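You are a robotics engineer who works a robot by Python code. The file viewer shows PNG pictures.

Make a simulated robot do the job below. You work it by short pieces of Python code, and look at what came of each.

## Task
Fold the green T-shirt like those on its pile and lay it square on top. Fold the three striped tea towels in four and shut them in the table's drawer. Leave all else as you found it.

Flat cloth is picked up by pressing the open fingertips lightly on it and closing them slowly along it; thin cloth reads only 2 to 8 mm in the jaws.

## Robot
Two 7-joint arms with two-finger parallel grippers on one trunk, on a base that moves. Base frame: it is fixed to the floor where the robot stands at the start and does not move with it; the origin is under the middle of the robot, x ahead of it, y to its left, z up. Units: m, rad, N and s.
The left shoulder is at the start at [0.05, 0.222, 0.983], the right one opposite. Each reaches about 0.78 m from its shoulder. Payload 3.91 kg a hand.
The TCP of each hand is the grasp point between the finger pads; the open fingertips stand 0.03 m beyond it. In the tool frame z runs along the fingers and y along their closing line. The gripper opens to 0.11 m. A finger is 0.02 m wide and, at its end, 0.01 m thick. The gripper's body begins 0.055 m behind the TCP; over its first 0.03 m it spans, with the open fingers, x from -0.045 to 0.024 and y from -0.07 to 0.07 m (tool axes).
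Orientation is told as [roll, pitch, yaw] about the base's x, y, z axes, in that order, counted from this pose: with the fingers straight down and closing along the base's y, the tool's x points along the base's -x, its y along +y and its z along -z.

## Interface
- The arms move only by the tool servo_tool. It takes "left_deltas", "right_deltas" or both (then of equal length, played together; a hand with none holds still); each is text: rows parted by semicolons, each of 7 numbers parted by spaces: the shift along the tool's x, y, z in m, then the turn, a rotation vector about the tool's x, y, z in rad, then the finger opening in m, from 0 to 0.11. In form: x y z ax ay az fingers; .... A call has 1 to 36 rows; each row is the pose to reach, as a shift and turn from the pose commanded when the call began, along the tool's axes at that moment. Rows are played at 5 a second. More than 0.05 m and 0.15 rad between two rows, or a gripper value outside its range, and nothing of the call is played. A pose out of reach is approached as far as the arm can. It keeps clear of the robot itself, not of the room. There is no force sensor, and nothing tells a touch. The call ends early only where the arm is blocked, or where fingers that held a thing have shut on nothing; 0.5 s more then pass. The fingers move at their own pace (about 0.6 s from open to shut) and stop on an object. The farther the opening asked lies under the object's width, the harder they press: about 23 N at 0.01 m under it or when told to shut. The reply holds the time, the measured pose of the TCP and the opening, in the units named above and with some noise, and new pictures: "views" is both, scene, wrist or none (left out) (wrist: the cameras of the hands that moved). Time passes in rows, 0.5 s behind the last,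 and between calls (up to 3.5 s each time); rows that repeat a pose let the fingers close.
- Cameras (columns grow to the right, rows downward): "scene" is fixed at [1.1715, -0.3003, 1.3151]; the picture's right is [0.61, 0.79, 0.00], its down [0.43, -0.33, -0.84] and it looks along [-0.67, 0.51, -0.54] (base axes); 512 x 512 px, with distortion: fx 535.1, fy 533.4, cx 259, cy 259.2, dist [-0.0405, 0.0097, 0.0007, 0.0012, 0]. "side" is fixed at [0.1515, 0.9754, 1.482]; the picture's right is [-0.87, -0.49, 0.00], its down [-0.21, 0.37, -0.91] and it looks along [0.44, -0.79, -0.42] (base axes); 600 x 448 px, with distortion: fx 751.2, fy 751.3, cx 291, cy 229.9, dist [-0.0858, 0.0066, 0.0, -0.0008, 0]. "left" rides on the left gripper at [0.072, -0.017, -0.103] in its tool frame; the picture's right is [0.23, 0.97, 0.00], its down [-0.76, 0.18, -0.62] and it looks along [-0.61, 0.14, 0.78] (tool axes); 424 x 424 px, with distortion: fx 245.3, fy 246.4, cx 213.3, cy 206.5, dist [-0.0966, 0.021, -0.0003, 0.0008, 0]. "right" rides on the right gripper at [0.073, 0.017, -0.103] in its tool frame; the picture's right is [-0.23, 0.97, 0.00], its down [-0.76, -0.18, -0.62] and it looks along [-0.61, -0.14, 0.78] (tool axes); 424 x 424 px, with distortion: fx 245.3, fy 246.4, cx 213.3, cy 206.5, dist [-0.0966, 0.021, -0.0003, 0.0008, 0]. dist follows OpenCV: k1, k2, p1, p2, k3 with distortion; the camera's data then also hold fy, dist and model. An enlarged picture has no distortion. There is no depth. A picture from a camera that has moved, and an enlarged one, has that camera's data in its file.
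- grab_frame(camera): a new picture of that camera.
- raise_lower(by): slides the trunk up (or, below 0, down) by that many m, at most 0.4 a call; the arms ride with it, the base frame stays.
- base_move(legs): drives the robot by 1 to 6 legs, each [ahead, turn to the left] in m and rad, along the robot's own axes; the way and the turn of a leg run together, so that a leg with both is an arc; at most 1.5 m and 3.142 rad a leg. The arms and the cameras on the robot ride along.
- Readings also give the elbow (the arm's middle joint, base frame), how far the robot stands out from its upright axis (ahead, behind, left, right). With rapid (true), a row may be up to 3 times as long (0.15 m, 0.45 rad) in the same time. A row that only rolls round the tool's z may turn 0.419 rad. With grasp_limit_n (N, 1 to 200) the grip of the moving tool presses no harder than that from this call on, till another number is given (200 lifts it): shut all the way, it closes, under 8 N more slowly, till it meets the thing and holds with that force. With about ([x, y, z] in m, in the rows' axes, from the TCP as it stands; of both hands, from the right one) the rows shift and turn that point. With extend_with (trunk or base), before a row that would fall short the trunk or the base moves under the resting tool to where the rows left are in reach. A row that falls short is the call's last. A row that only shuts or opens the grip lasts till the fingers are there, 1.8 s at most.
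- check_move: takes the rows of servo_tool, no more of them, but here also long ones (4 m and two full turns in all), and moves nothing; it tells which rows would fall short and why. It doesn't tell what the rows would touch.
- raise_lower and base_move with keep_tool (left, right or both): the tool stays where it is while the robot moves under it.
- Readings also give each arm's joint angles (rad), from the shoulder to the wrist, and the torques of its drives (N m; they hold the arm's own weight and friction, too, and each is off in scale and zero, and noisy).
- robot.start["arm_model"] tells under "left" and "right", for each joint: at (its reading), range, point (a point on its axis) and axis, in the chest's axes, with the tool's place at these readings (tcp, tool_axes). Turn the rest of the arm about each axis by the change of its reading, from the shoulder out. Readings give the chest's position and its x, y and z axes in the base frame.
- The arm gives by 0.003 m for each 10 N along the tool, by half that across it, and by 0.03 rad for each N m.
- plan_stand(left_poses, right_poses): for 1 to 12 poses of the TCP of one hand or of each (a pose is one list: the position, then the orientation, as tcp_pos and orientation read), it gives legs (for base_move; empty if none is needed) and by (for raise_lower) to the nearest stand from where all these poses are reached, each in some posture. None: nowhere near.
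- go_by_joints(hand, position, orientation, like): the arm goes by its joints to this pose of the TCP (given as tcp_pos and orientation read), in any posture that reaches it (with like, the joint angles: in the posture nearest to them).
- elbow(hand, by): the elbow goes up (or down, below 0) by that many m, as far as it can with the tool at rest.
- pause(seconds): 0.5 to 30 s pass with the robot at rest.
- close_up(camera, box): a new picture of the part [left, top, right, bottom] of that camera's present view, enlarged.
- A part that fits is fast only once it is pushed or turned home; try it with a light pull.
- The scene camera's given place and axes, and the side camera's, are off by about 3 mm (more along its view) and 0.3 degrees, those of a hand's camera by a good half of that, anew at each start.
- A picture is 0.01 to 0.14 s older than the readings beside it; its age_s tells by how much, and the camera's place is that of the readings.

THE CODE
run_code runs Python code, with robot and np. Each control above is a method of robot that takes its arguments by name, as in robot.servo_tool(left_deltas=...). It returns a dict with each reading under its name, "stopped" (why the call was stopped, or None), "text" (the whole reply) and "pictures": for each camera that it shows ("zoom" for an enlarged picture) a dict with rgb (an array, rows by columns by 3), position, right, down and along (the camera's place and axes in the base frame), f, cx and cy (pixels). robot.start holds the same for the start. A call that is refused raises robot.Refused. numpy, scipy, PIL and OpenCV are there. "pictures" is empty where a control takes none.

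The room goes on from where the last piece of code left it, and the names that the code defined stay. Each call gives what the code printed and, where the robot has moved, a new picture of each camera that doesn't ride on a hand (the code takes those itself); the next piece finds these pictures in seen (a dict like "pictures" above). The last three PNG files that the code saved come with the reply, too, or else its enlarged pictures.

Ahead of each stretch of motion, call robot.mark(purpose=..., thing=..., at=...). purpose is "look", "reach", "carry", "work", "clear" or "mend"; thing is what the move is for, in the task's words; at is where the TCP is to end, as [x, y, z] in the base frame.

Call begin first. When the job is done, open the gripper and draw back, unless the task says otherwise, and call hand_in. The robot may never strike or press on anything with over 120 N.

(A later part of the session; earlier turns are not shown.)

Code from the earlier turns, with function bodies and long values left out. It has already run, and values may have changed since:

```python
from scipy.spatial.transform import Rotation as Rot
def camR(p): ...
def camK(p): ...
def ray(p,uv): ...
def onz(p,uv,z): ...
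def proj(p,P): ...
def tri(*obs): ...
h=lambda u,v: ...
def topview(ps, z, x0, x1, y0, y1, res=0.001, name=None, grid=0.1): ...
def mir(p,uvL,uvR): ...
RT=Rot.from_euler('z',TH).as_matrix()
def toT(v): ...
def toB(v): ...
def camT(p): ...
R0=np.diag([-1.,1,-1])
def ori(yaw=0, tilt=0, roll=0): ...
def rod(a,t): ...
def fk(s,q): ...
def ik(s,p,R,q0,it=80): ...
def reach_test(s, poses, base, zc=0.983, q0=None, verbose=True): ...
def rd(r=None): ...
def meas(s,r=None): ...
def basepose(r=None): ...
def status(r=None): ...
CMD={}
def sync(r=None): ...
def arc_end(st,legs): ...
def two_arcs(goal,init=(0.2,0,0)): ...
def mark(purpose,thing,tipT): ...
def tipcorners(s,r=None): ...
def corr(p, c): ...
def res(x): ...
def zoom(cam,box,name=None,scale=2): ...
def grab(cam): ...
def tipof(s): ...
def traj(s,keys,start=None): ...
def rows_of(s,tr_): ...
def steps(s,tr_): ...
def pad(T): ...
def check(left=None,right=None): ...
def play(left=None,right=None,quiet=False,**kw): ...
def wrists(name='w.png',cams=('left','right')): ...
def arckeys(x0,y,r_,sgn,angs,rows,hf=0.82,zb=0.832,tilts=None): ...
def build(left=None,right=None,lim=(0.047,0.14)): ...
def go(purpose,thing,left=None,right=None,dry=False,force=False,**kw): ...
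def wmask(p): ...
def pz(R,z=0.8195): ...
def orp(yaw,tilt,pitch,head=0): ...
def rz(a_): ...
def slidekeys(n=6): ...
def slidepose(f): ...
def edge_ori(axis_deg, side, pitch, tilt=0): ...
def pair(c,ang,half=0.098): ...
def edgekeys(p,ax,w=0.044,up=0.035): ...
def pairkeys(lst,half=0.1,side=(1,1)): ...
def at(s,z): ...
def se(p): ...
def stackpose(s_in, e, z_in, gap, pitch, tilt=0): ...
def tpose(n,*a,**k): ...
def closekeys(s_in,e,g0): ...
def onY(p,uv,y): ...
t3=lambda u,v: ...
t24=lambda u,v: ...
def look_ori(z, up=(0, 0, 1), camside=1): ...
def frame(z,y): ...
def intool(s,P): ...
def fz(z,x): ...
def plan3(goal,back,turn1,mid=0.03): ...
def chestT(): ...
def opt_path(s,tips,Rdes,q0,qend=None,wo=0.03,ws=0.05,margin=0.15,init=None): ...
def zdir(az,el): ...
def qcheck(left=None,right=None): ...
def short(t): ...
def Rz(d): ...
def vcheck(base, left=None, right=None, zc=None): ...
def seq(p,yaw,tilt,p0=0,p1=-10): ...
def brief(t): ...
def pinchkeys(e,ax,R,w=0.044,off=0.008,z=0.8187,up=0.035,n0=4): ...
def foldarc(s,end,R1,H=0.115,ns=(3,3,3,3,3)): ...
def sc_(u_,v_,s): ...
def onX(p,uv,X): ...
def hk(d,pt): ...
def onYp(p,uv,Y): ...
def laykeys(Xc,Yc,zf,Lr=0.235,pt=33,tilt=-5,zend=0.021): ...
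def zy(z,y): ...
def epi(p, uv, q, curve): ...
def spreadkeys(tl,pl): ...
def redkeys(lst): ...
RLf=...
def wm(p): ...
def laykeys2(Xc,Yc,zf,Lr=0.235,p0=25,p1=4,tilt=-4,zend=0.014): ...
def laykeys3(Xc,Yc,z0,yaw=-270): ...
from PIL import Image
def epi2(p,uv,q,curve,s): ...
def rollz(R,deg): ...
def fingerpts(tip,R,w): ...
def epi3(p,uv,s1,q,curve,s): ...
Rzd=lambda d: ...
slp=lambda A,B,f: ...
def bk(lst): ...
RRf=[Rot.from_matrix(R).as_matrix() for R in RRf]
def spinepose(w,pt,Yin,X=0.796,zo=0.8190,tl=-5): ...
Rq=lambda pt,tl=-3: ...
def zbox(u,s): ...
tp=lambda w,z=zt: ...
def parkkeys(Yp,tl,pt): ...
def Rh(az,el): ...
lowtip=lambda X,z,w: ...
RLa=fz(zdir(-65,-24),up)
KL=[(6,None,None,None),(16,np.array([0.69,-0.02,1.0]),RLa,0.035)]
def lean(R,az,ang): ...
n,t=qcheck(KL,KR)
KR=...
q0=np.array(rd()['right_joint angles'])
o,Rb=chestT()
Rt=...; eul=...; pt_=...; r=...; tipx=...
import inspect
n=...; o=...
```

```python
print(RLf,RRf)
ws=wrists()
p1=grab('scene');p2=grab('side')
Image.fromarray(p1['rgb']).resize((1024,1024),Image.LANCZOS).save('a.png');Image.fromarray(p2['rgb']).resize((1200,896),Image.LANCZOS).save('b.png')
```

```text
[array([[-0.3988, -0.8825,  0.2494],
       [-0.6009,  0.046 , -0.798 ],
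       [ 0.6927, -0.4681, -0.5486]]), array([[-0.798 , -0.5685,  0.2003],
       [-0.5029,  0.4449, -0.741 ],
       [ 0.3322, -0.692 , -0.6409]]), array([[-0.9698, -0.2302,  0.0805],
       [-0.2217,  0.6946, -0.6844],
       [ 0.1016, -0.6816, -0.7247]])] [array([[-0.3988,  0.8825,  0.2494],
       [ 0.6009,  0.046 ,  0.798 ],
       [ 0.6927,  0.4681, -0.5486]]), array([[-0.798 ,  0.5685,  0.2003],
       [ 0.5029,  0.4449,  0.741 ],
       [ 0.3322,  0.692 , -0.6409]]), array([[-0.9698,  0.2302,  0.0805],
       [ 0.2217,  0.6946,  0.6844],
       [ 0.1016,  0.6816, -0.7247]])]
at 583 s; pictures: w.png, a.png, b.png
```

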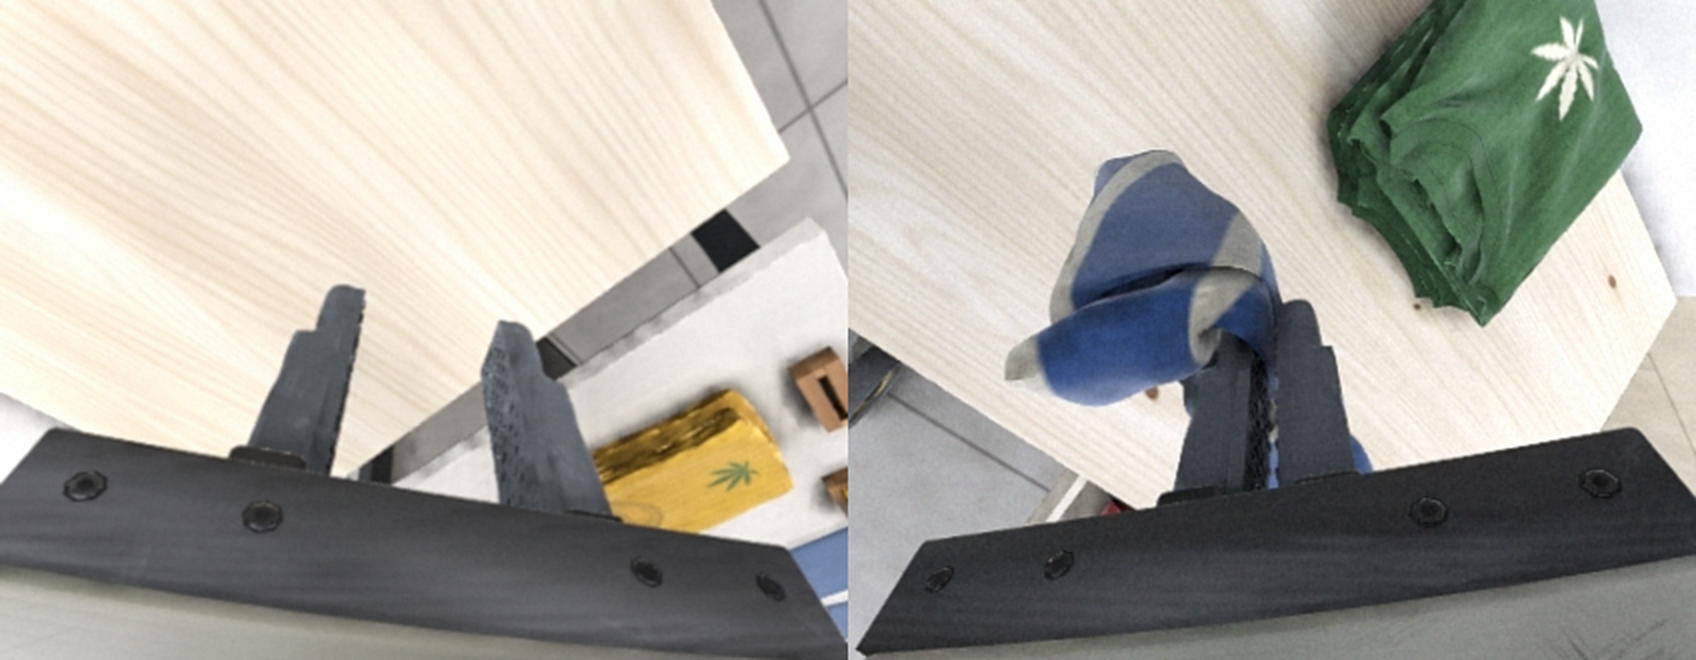

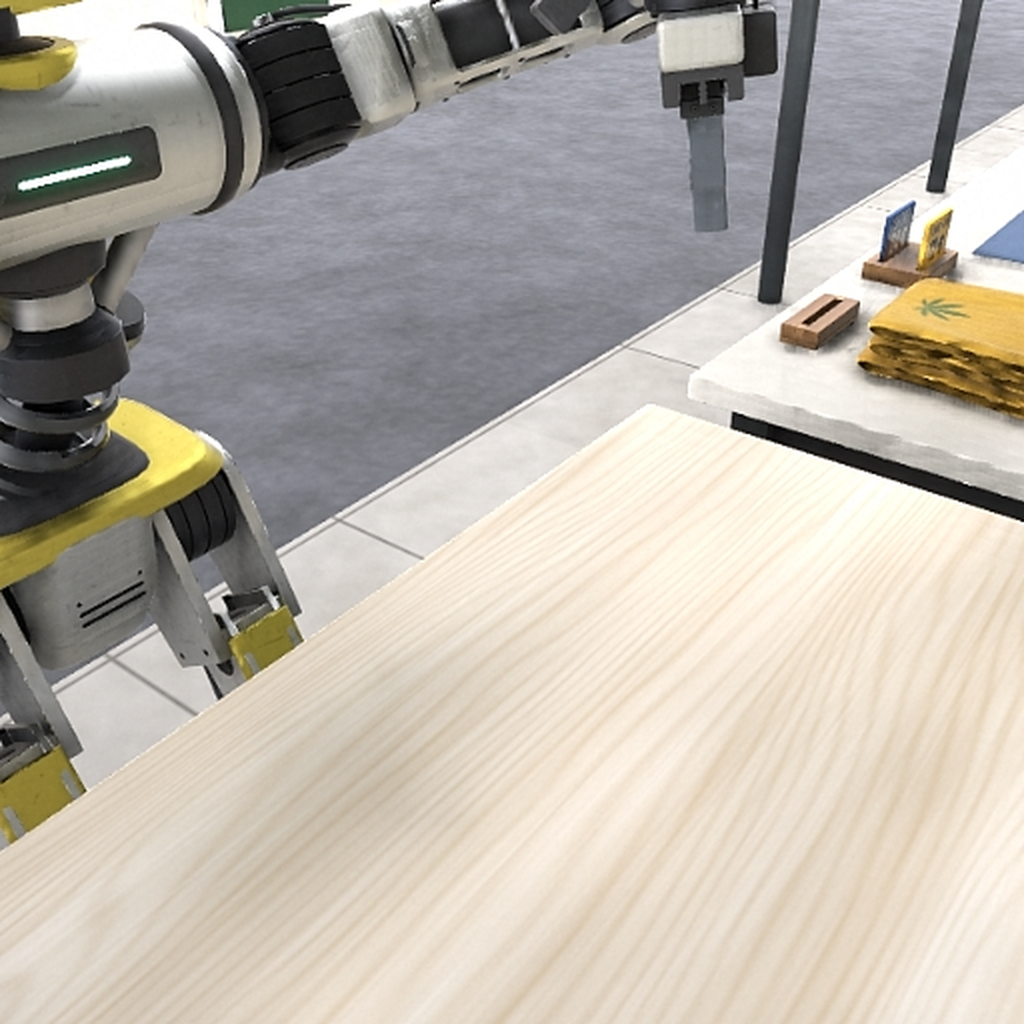

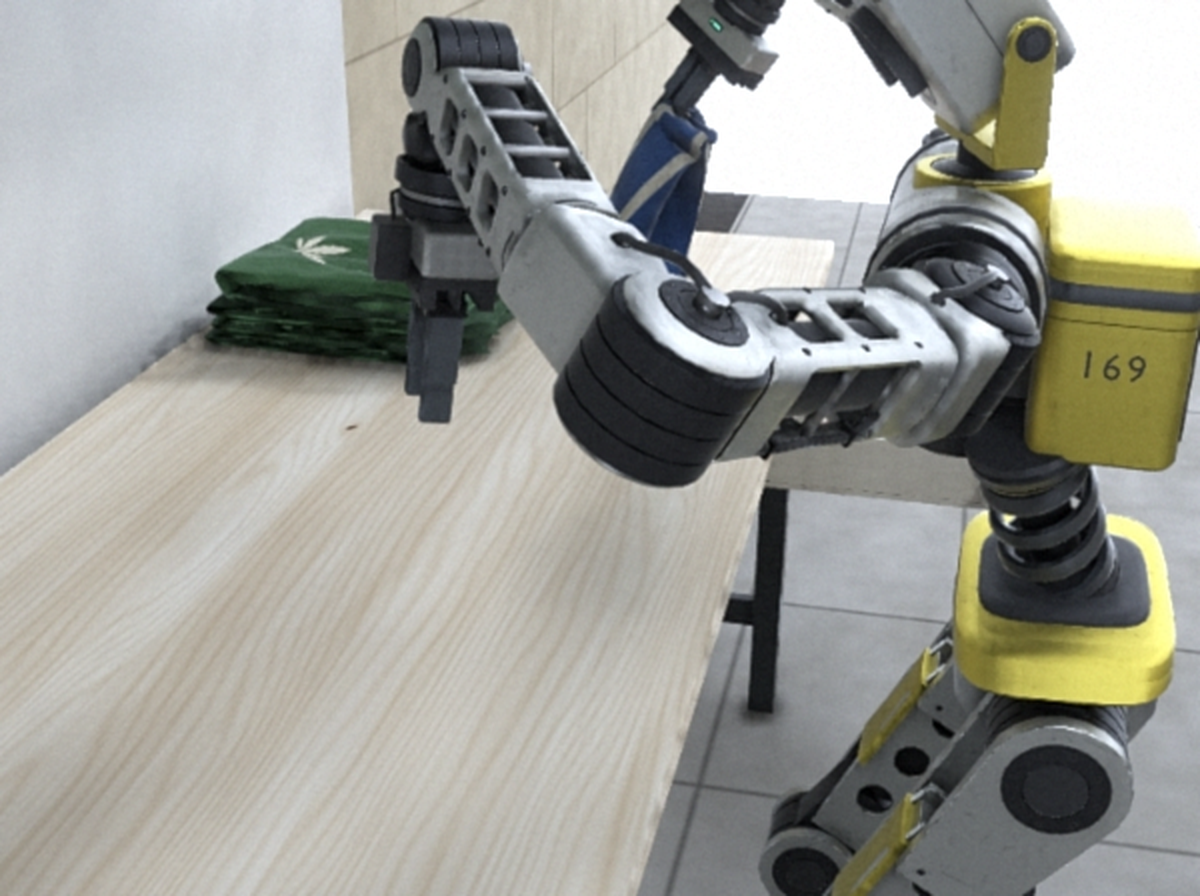

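```python
print(np.round(ori(0),2)); print(np.round(CMD['right'][1],2), np.round(RLa,2))
KR=[(7,(0.75,-0.46,1.16),lean(ori(-185),25,25),None),(8,(0.78,-0.28,1.16),lean(ori(-240),40,14),None)]
KL=[(7,(0.70,0.02,1.05),slp(CMD['left'][1],RLa,0.5),0.035),(8,(0.69,-0.02,1.0),RLa,0.035)]
n,t=qcheck(KL,KR);print(n,short(t))
print(np.round(KR[-1][2],2))
```

```text
[[-1.  0.  0.]
 [ 0.  1.  0.]
 [ 0.  0. -1.]]
[[ 0.41  0.71  0.57]
 [ 0.86 -0.5   0.  ]
 [ 0.29  0.49 -0.82]] [[ 0.17 -0.91  0.39]
 [-0.37 -0.42 -0.83]
 [ 0.91  0.   -0.41]]
20 every row is in reach
[[ 0.5  -0.84  0.19]
 [-0.86 -0.48  0.16]
 [-0.04 -0.24 -0.97]]
at 583 s; pictures: scene, side
```

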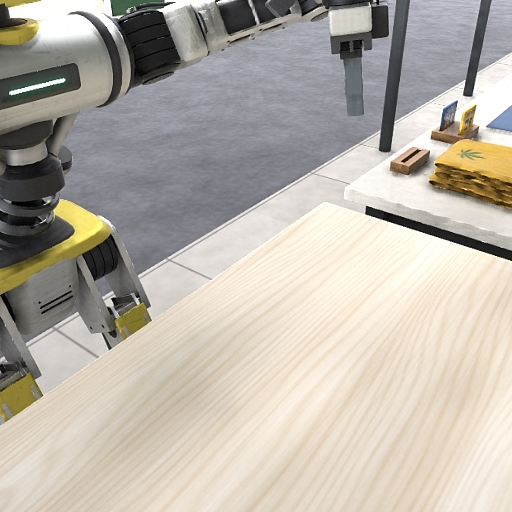

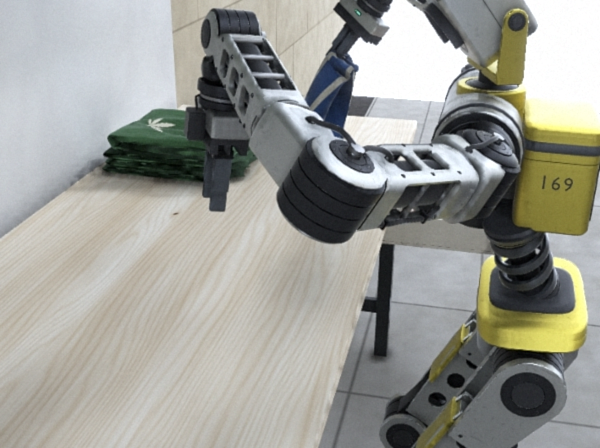

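```python
r=go('mend','blue striped tea towel',KL,KR)
ws=wrists()
pS=zoom('scene',[0,60,400,460],'a.png',2);pD=zoom('side',[150,20,450,320],'b.png',2)
print(pS['rgb'].shape,pD['rgb'].shape)
```

```text
rows 20 {'left': array([0.011, 0.122]), 'right': array([0.027, 0.129])}
every row is in reach
left tip [ 0.6895 -0.0202  1.001 ] yaw/tilt/roll [116.  -66.2   0.9] w 0.0356 q [ 1.67  1.83 -1.87  2.25 -0.63  0.69 -1.28] elb [0.34 0.27 1.13]
right tip [ 0.7792 -0.2799  1.1599] yaw/tilt/roll [120.5   2.2 -13.9] w 0.0047 q [ 1.93  0.35 -1.28  1.52 -1.36  1.78  2.27] elb [ 0.64 -0.56  1.25]
t 587.9 base [ 0.3338 -0.2423 -1.3844] chest z 1.1458 stopped: None
lag {'left': array([-0.0005, -0.0002,  0.0009]), 'right': array([-0.0009,  0.0002, -0.0001])}
(512, 512, 3) (447, 600, 3)
at 590 s; pictures: scene, side, w.png, a.png, b.png
```

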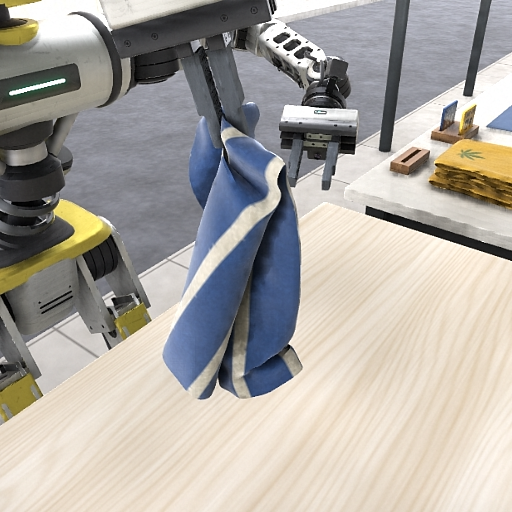

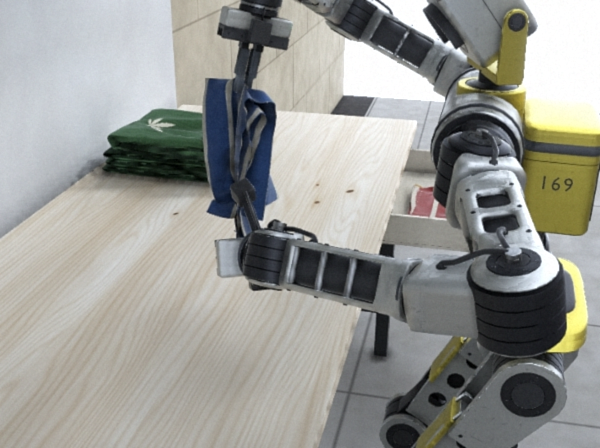

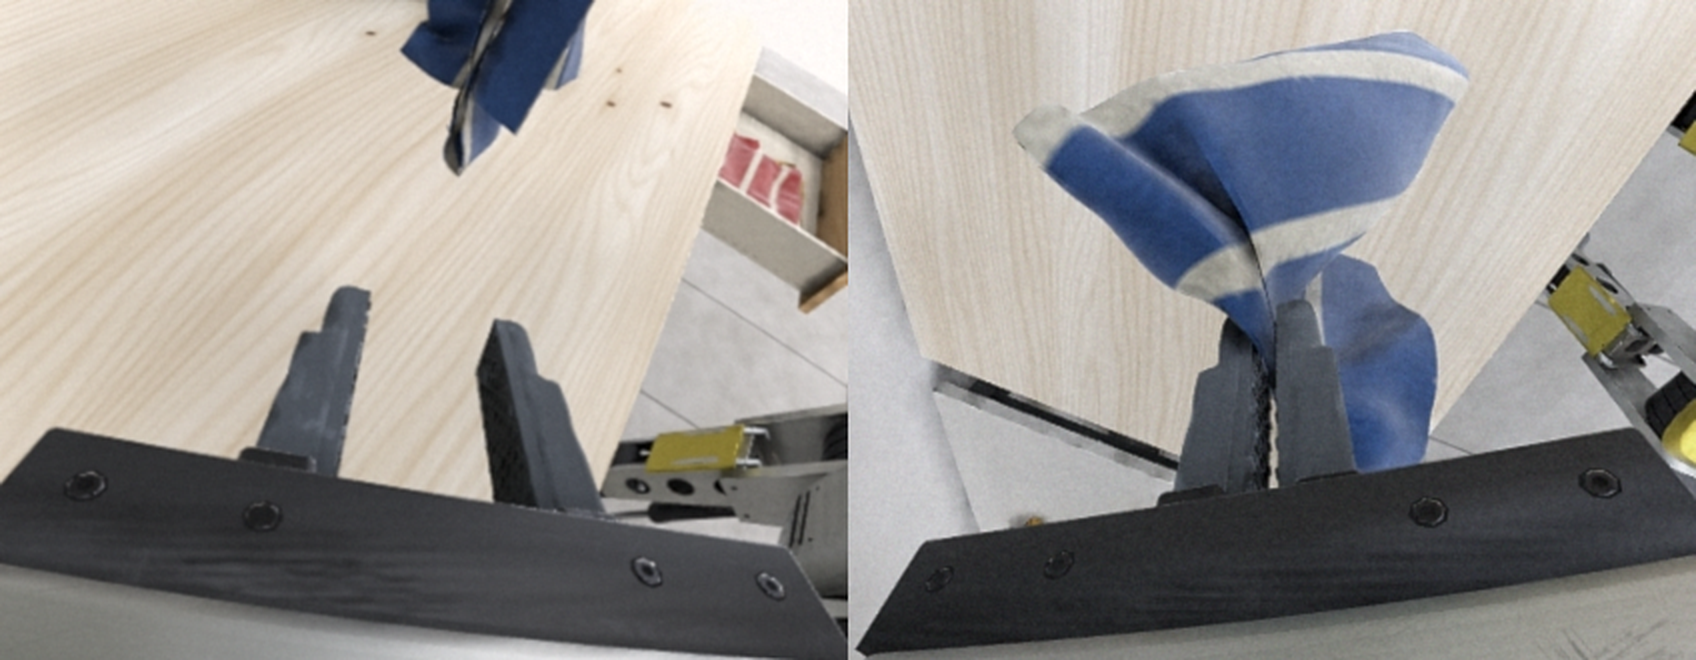

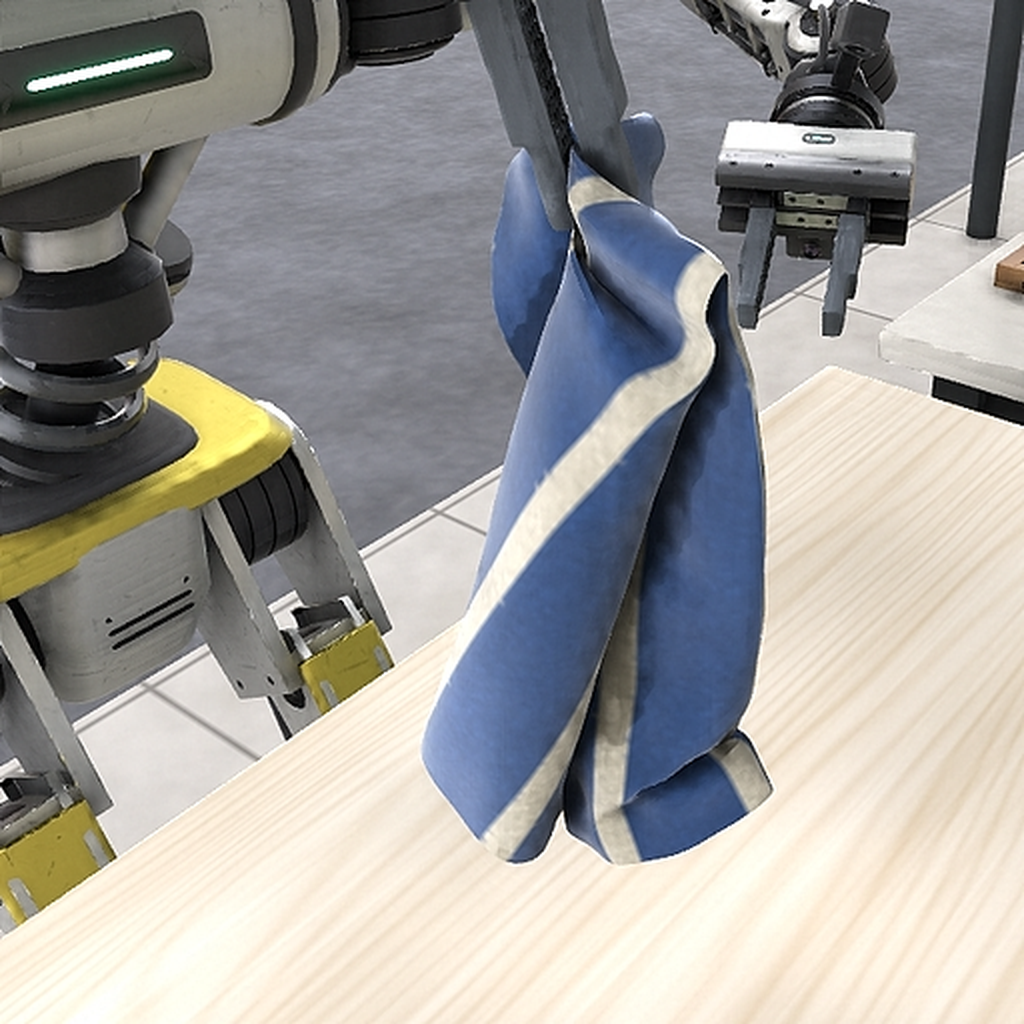

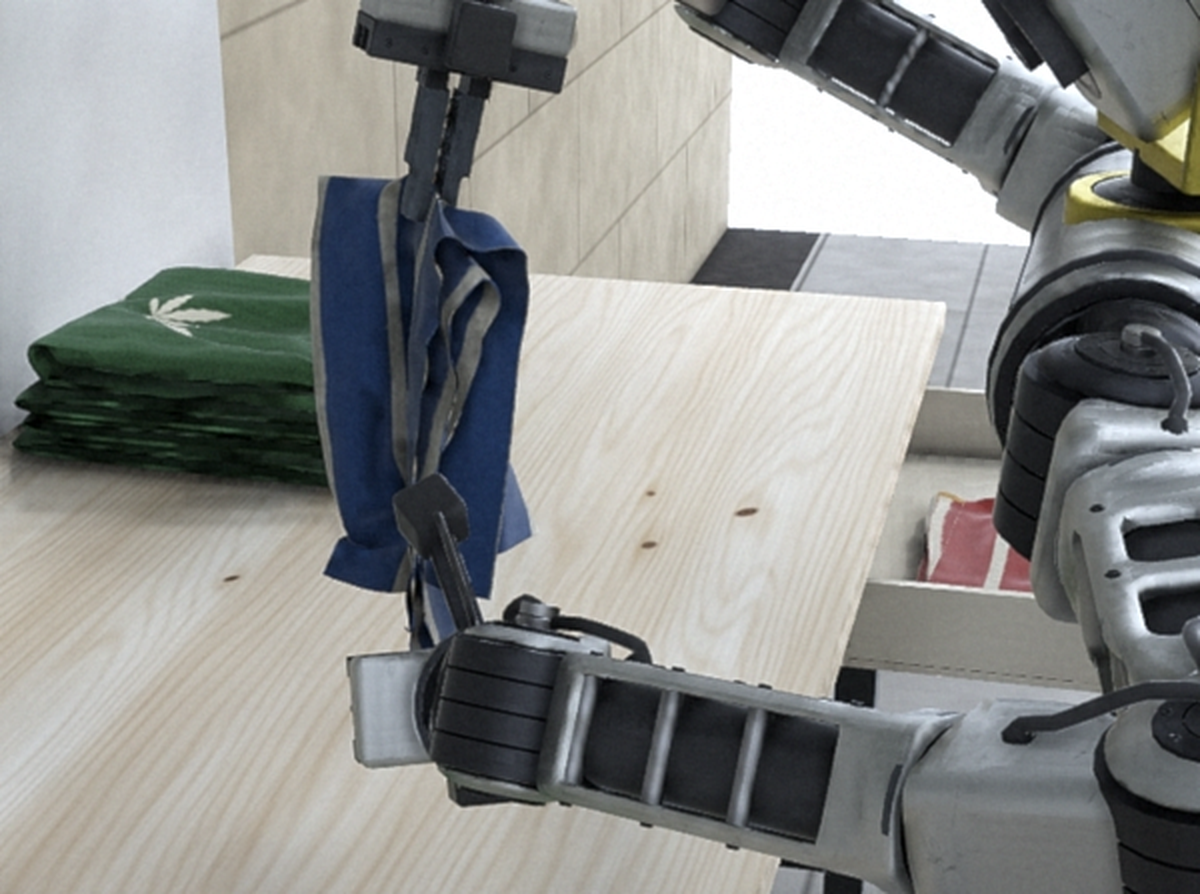

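```python
pL=zoom('left',[180,0,320,140],'a.png',2)
pD=zoom('side',[215,110,325,200],'b.png',2)
print(pL['rgb'].shape,pD['rgb'].shape)
```

```text
(424, 424, 3) (447, 600, 3)
at 590 s; pictures: a.png, b.png
```

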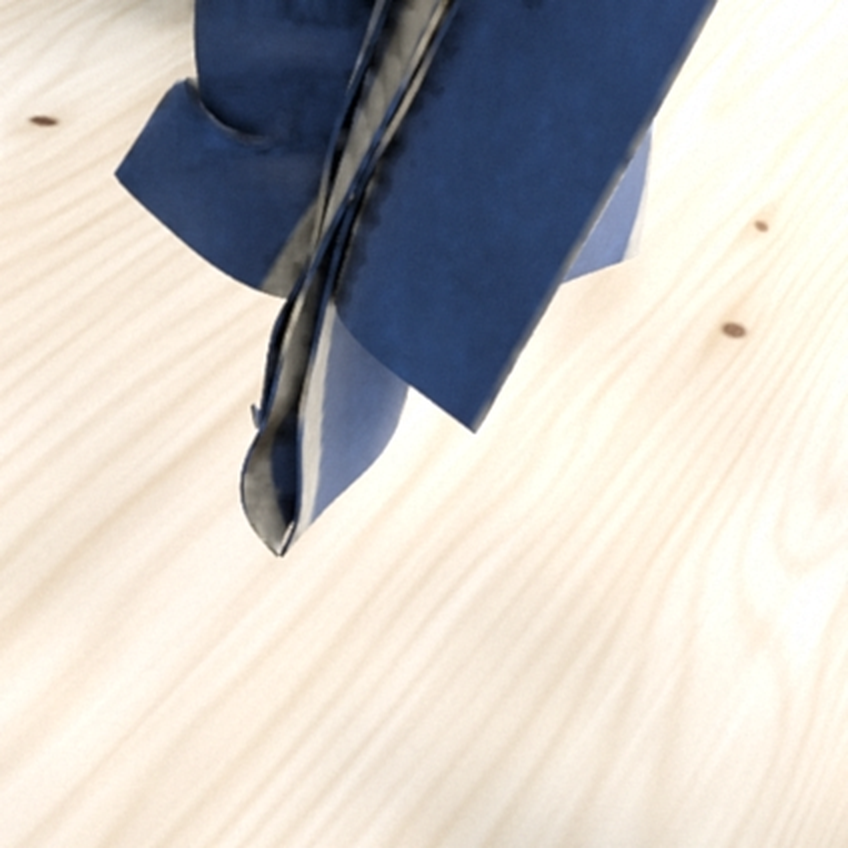

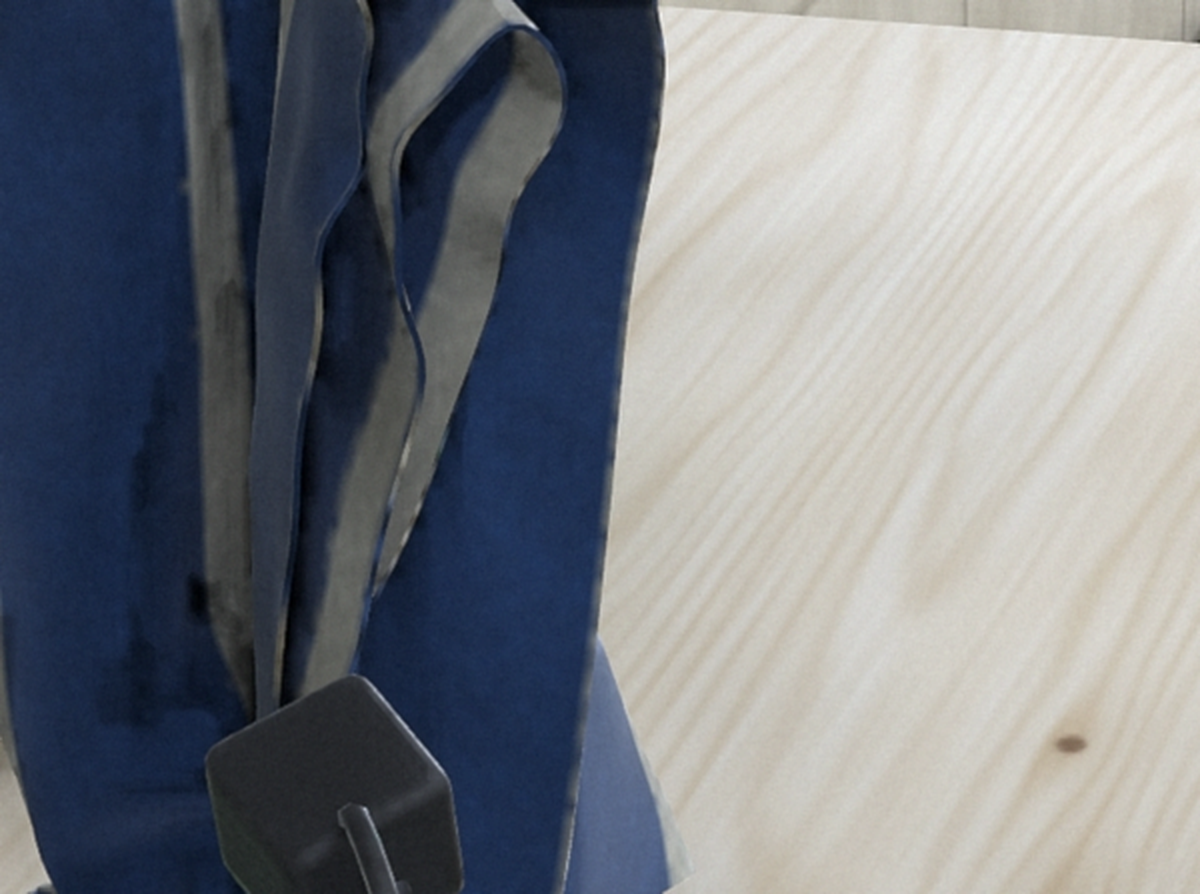

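```python
pD=zoom('side',[195,130,315,250],'b.png',2)
pL2=grab('left')
print(pD['rgb'].shape)
```

```text
(447, 600, 3)
at 590 s; pictures: b.png
```

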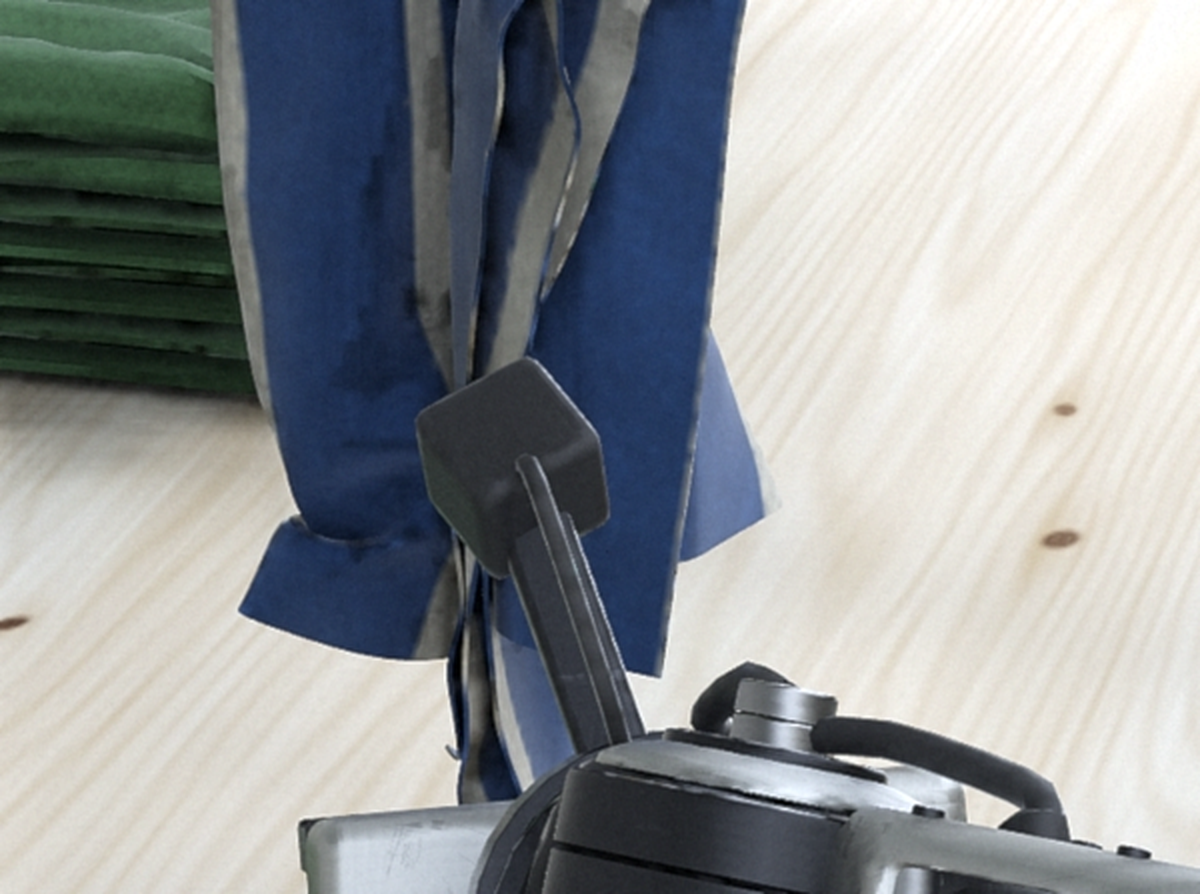

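```python
pR=zoom('right',[200,100,340,240],'a.png',2)
pS=zoom('scene',[150,90,270,230],'c.png',2)
pD=zoom('side',[190,60,330,250],'b.png',2)
print(robot.start['arm_model']['right'])
```

```text
{'at': [2.10103, 0.4763, -1.62717, 1.69733, -1.07949, 1.69611, -1.90101], 'range': [[-1.15192, 2.96706], [-0.40143, 2.56563], [-2.56563, 2.56563], [0.03491, 2.51327], [-2.86234, 2.86234], [-2.00713, 2.00713], [-3.00197, 3.00197]], 'point': [[0.05, -0.1578, 0.0], [0.05, -0.2222, 0.0], [0.1184, -0.2632, 0.0401], [0.2866, -0.3409, 0.1374], [0.3327, -0.2613, 0.1583], [0.396, -0.0776, 0.1827], [0.396, -0.0776, 0.1277]], 'axis': [[0.0, -1.0, 0.0], [0.5057, 0.0, -0.8627], [0.7667, -0.4584, 0.4495], [-0.4827, 0.05, 0.8744], [0.3231, 0.9381, 0.1247], [-0.9454, 0.3258, -0.0009], [0.0008, -0.0005, -1.0]], 'slides': [False, False, False, False, False, False, False], 'tcp': [0.3961, -0.0777, -0.0073], 'tool_axes': [[-1.0, 0.0016, -0.0008], [0.0016, 1.0, -0.0005], [0.0008, -0.0005, -1.0]]}
at 590 s; pictures: a.png, c.png, b.png
```

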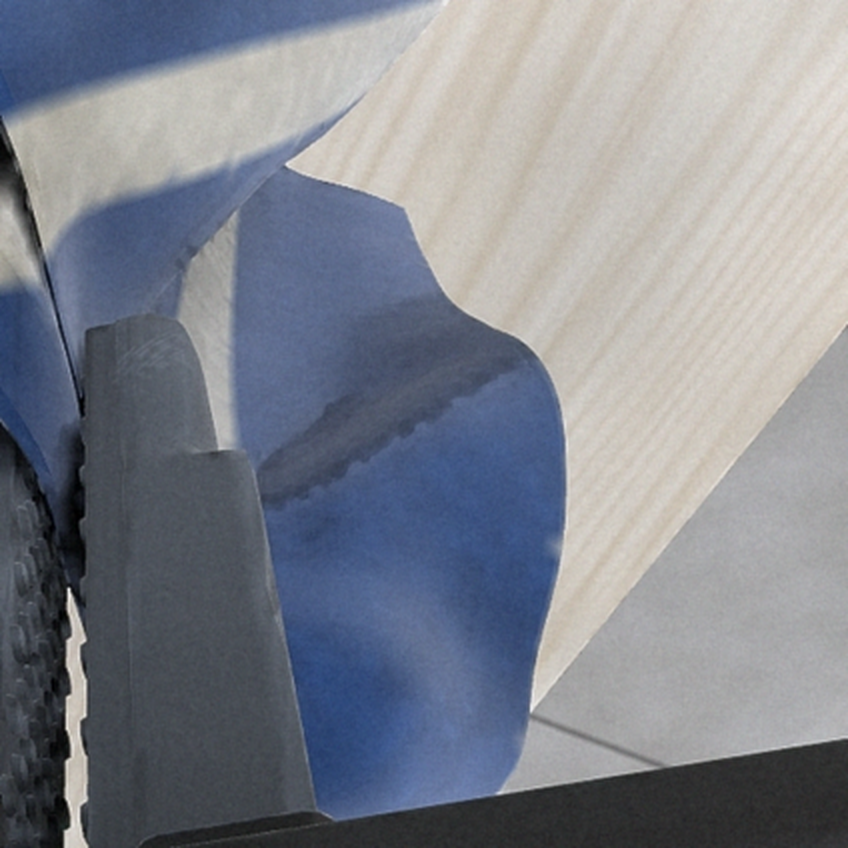

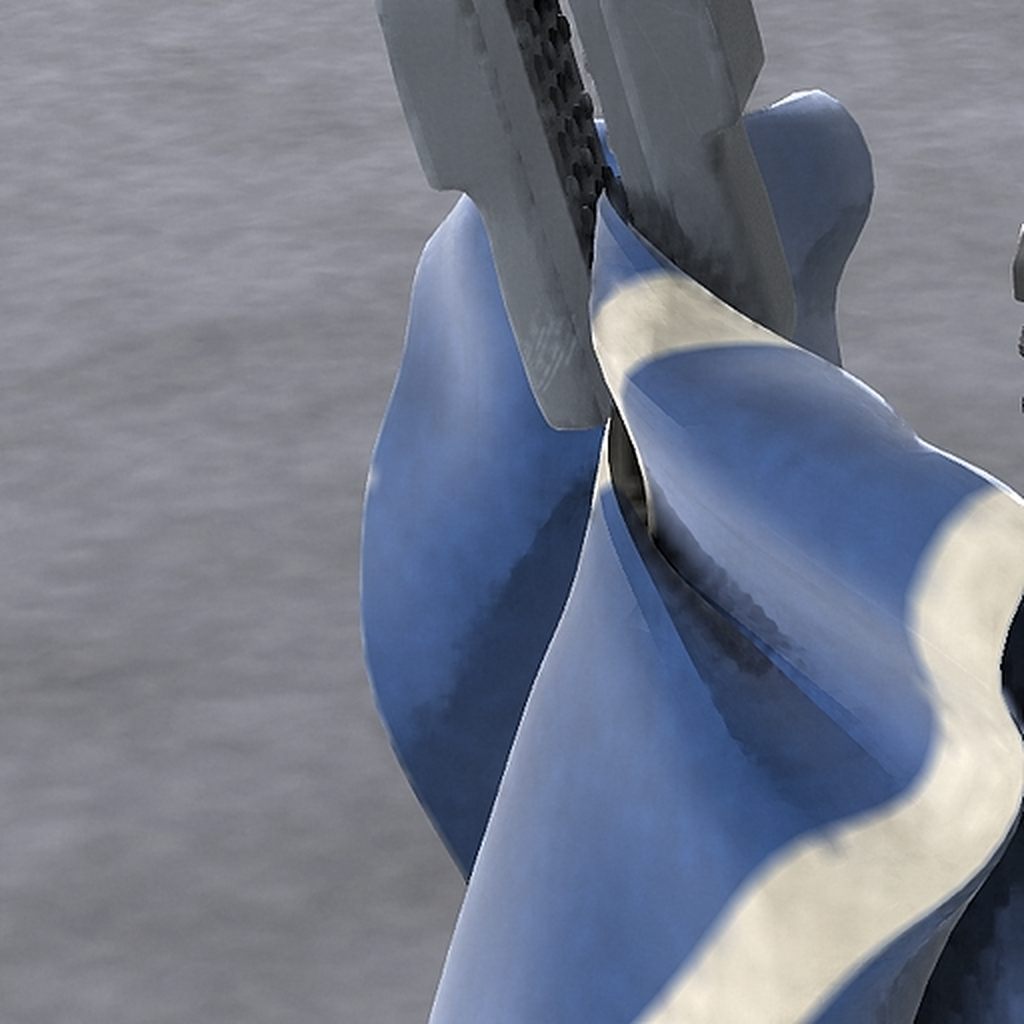

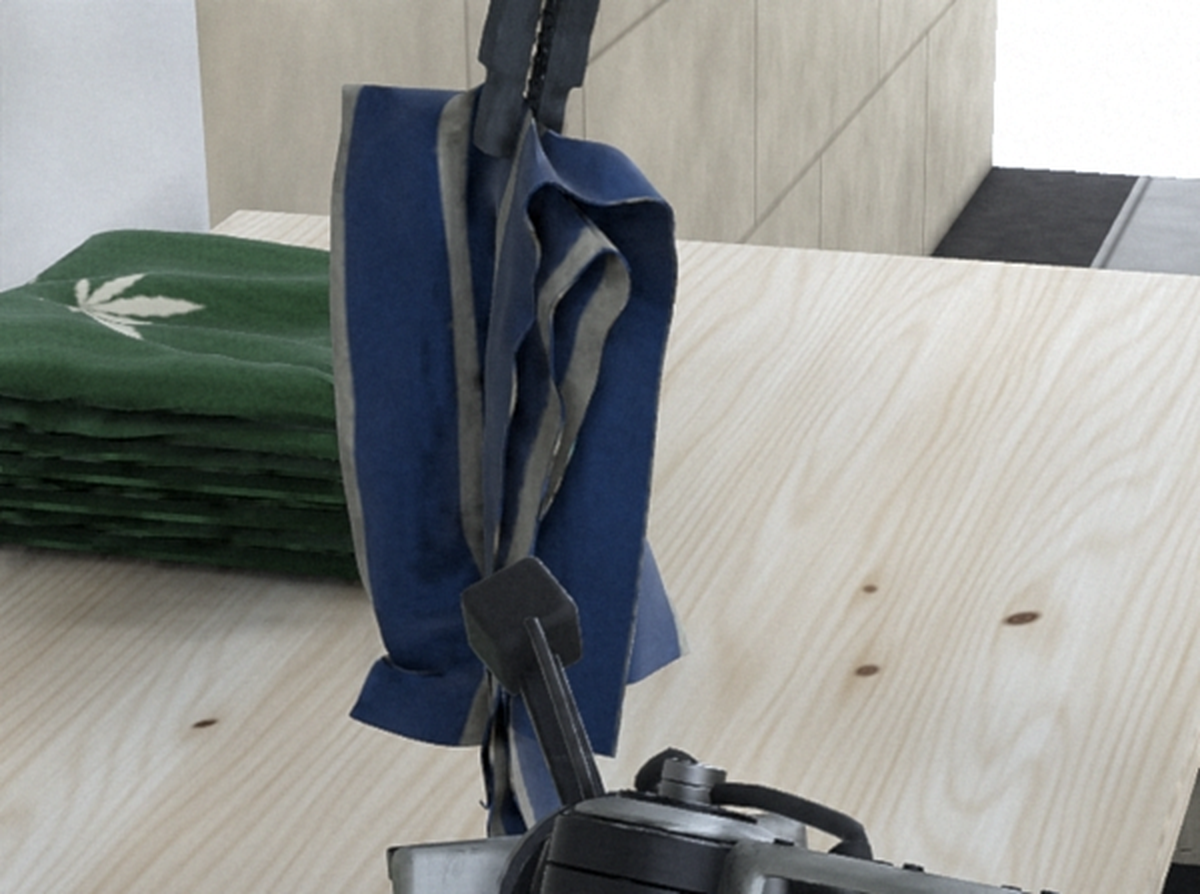

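```python
C,e=tri((pR,h(405,207)),(pD,h(614,755)),(pL,h(475,432)));print('corner',np.round(C,4),e)
print('short edge',epi(pR,(287,165),pL,[(475,432),(410,385),(370,350),(335,315)]))
print('short edge',epi(pR,(345,187),pL,[(475,432),(410,385),(370,350),(335,315)]))
for uv in [(425,255),(450,300),(500,330),(550,380),(565,480)]:
    print('long',uv,epi(pR,uv,pD,[(614,755),(630,660),(645,540),(658,390),(675,270),(672,210)]))
for s in ['left','right']:
    print(s,np.round(tipof(s),3))
```

```text
corner [ 0.7275 -0.2183  0.9569] [0.0003, 0.0008, 0.0012]
short edge (array([ 0.7577, -0.2193,  0.9615]), [0.0, 0.0])
short edge (array([ 0.7429, -0.2183,  0.9589]), [0.0, 0.0])
long (425, 255) (array([ 0.7241, -0.2254,  0.9899]), [0.0, 0.0])
long (450, 300) (array([ 0.7217, -0.2358,  1.0242]), [0.0, 0.0])
long (500, 330) (array([ 0.7222, -0.2587,  1.071 ]), [0.0, 0.0])
long (550, 380) (array([ 0.7208, -0.2716,  1.1032]), [0.0001, 0.0001])
long (565, 480) (array([ 0.7175, -0.2695,  1.1219]), [0.0, 0.0])
left [ 0.69 -0.02  1.  ]
right [ 0.78 -0.28  1.16]
at 590 s; pictures: none, as the robot has not moved
```

```python
t0=tipof('right');R0r=CMD['right'][1].copy()
eL=np.array([0.7217,-0.2358,1.0242])-C;eL/=np.linalg.norm(eL)
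eS=np.array([0.7577,-0.2193,0.9615])-C;eS-=eL*(eS@eL);eS/=np.linalg.norm(eS)
print(eL,eS,np.cross(eL,eS))
def cand(th,P,dn=12):
    M=Rzd(th);C2=np.array(P)+M@(C-t0);l=M@eL;s_=M@eS
    z=s_*np.cos(np.radians(dn))-l*np.sin(np.radians(dn));RG=fz(z,l)
    g=C2+s_*0.025+l*0.011
    return M@R0r,C2,RG,g
for th,P in [(-35,(0.80,-0.28,1.19)),(-45,(0.83,-0.29,1.2)),(-50,(0.86,-0.3,1.2)),(-40,(0.82,-0.28,1.2))]:
    RR,C2,RG,g=cand(th,P)
    KR=[(7,P,RR,None),(5,None,None,None)];KL=[(7,g-RG[:,2]*0.075,RG,0.03),(5,g,RG,0.03)]
    n,t=qcheck(KL,KR);print(th,P,np.round(C2,3),np.round(RG[:,2],2),n,brief(short(t)))
```

```text
[-0.083  -0.2504  0.9646] [ 0.9965 -0.014   0.0821] [-0.007   0.968   0.2507]
-35 (0.8, -0.28, 1.19) [ 0.792 -0.199  0.987] [ 0.83 -0.54 -0.12] 12 left hand would fall short: row 4..9 (row 4: joint 4 at its end; short by 0.026 m and 0.087 rad
-45 (0.83, -0.29, 1.2) [ 0.836 -0.209  0.997] [ 0.73 -0.67 -0.12] 12 every row is in reach
-50 (0.86, -0.3, 1.2) [ 0.873 -0.22   0.997] [ 0.67 -0.74 -0.12] 13 every row is in reach
-40 (0.82, -0.28, 1.2) [ 0.819 -0.199  0.997] [ 0.78 -0.61 -0.12] 12 every row is in reach
at 590 s; pictures: scene, side
```

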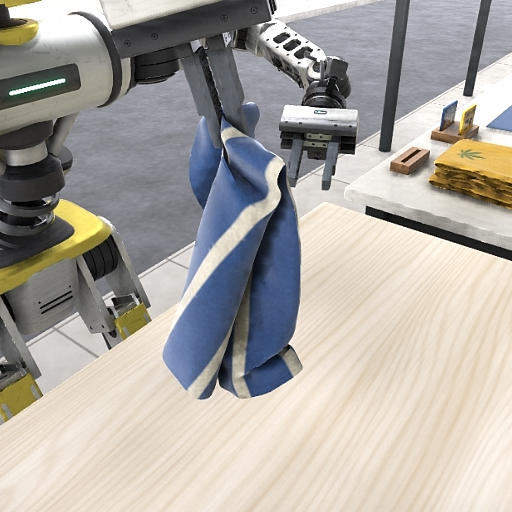

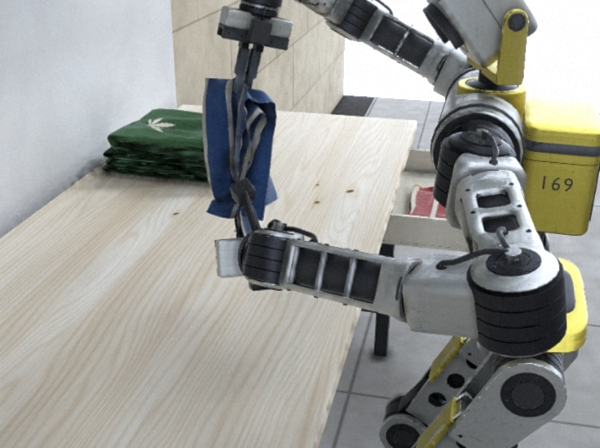

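```python
P=(0.83,-0.29,1.2);RR,C2,RG,g=cand(-45,P)
KR=[(8,P,RR,None)];KL=[(8,g-RG[:,2]*0.075,RG,0.03)]
r=go('mend','blue striped tea towel',KL,KR)
ws=wrists()
pR=zoom('right',[200,100,340,240],'a.png',2)
pD=grab('side');u=proj(pD,C2);pD=zoom('side',[u[0]-70,u[1]-70,u[0]+70,u[1]+35],'b.png',2)
print('pred L',proj(ws[0],C2)*2,'R',proj(pR,C2)*2,'D',proj(pD,C2)*2)
```

```text
rows 8 {'left': array([0.035, 0.077]), 'right': array([0.012, 0.121])}
every row is in reach
left tip [ 0.796  -0.1779  1.0198] yaw/tilt/roll [ 71.7 -74.  -64.6] w 0.0294 q [ 0.31  0.85 -0.57  2.34  0.44 -0.54 -2.91] elb [0.47 0.19 0.96]
right tip [ 0.8285 -0.2899  1.2   ] yaw/tilt/roll [ 75.6   2.1 -14.1] w 0.0047 q [ 2.19  0.18 -1.61  1.16 -1.25  1.76  2.79] elb [ 0.62 -0.51  1.32]
t 596.0 base [ 0.3338 -0.2423 -1.3844] chest z 1.1459 stopped: None
lag {'left': array([-0.0006, -0.0001,  0.0011]), 'right': array([-0.0016,  0.0003, -0.    ])}
pred L [412.7369 306.39  ] R [405.4446 211.1343] D [609.4029 604.467 ]
at 598 s; pictures: scene, side, w.png, a.png, b.png
```

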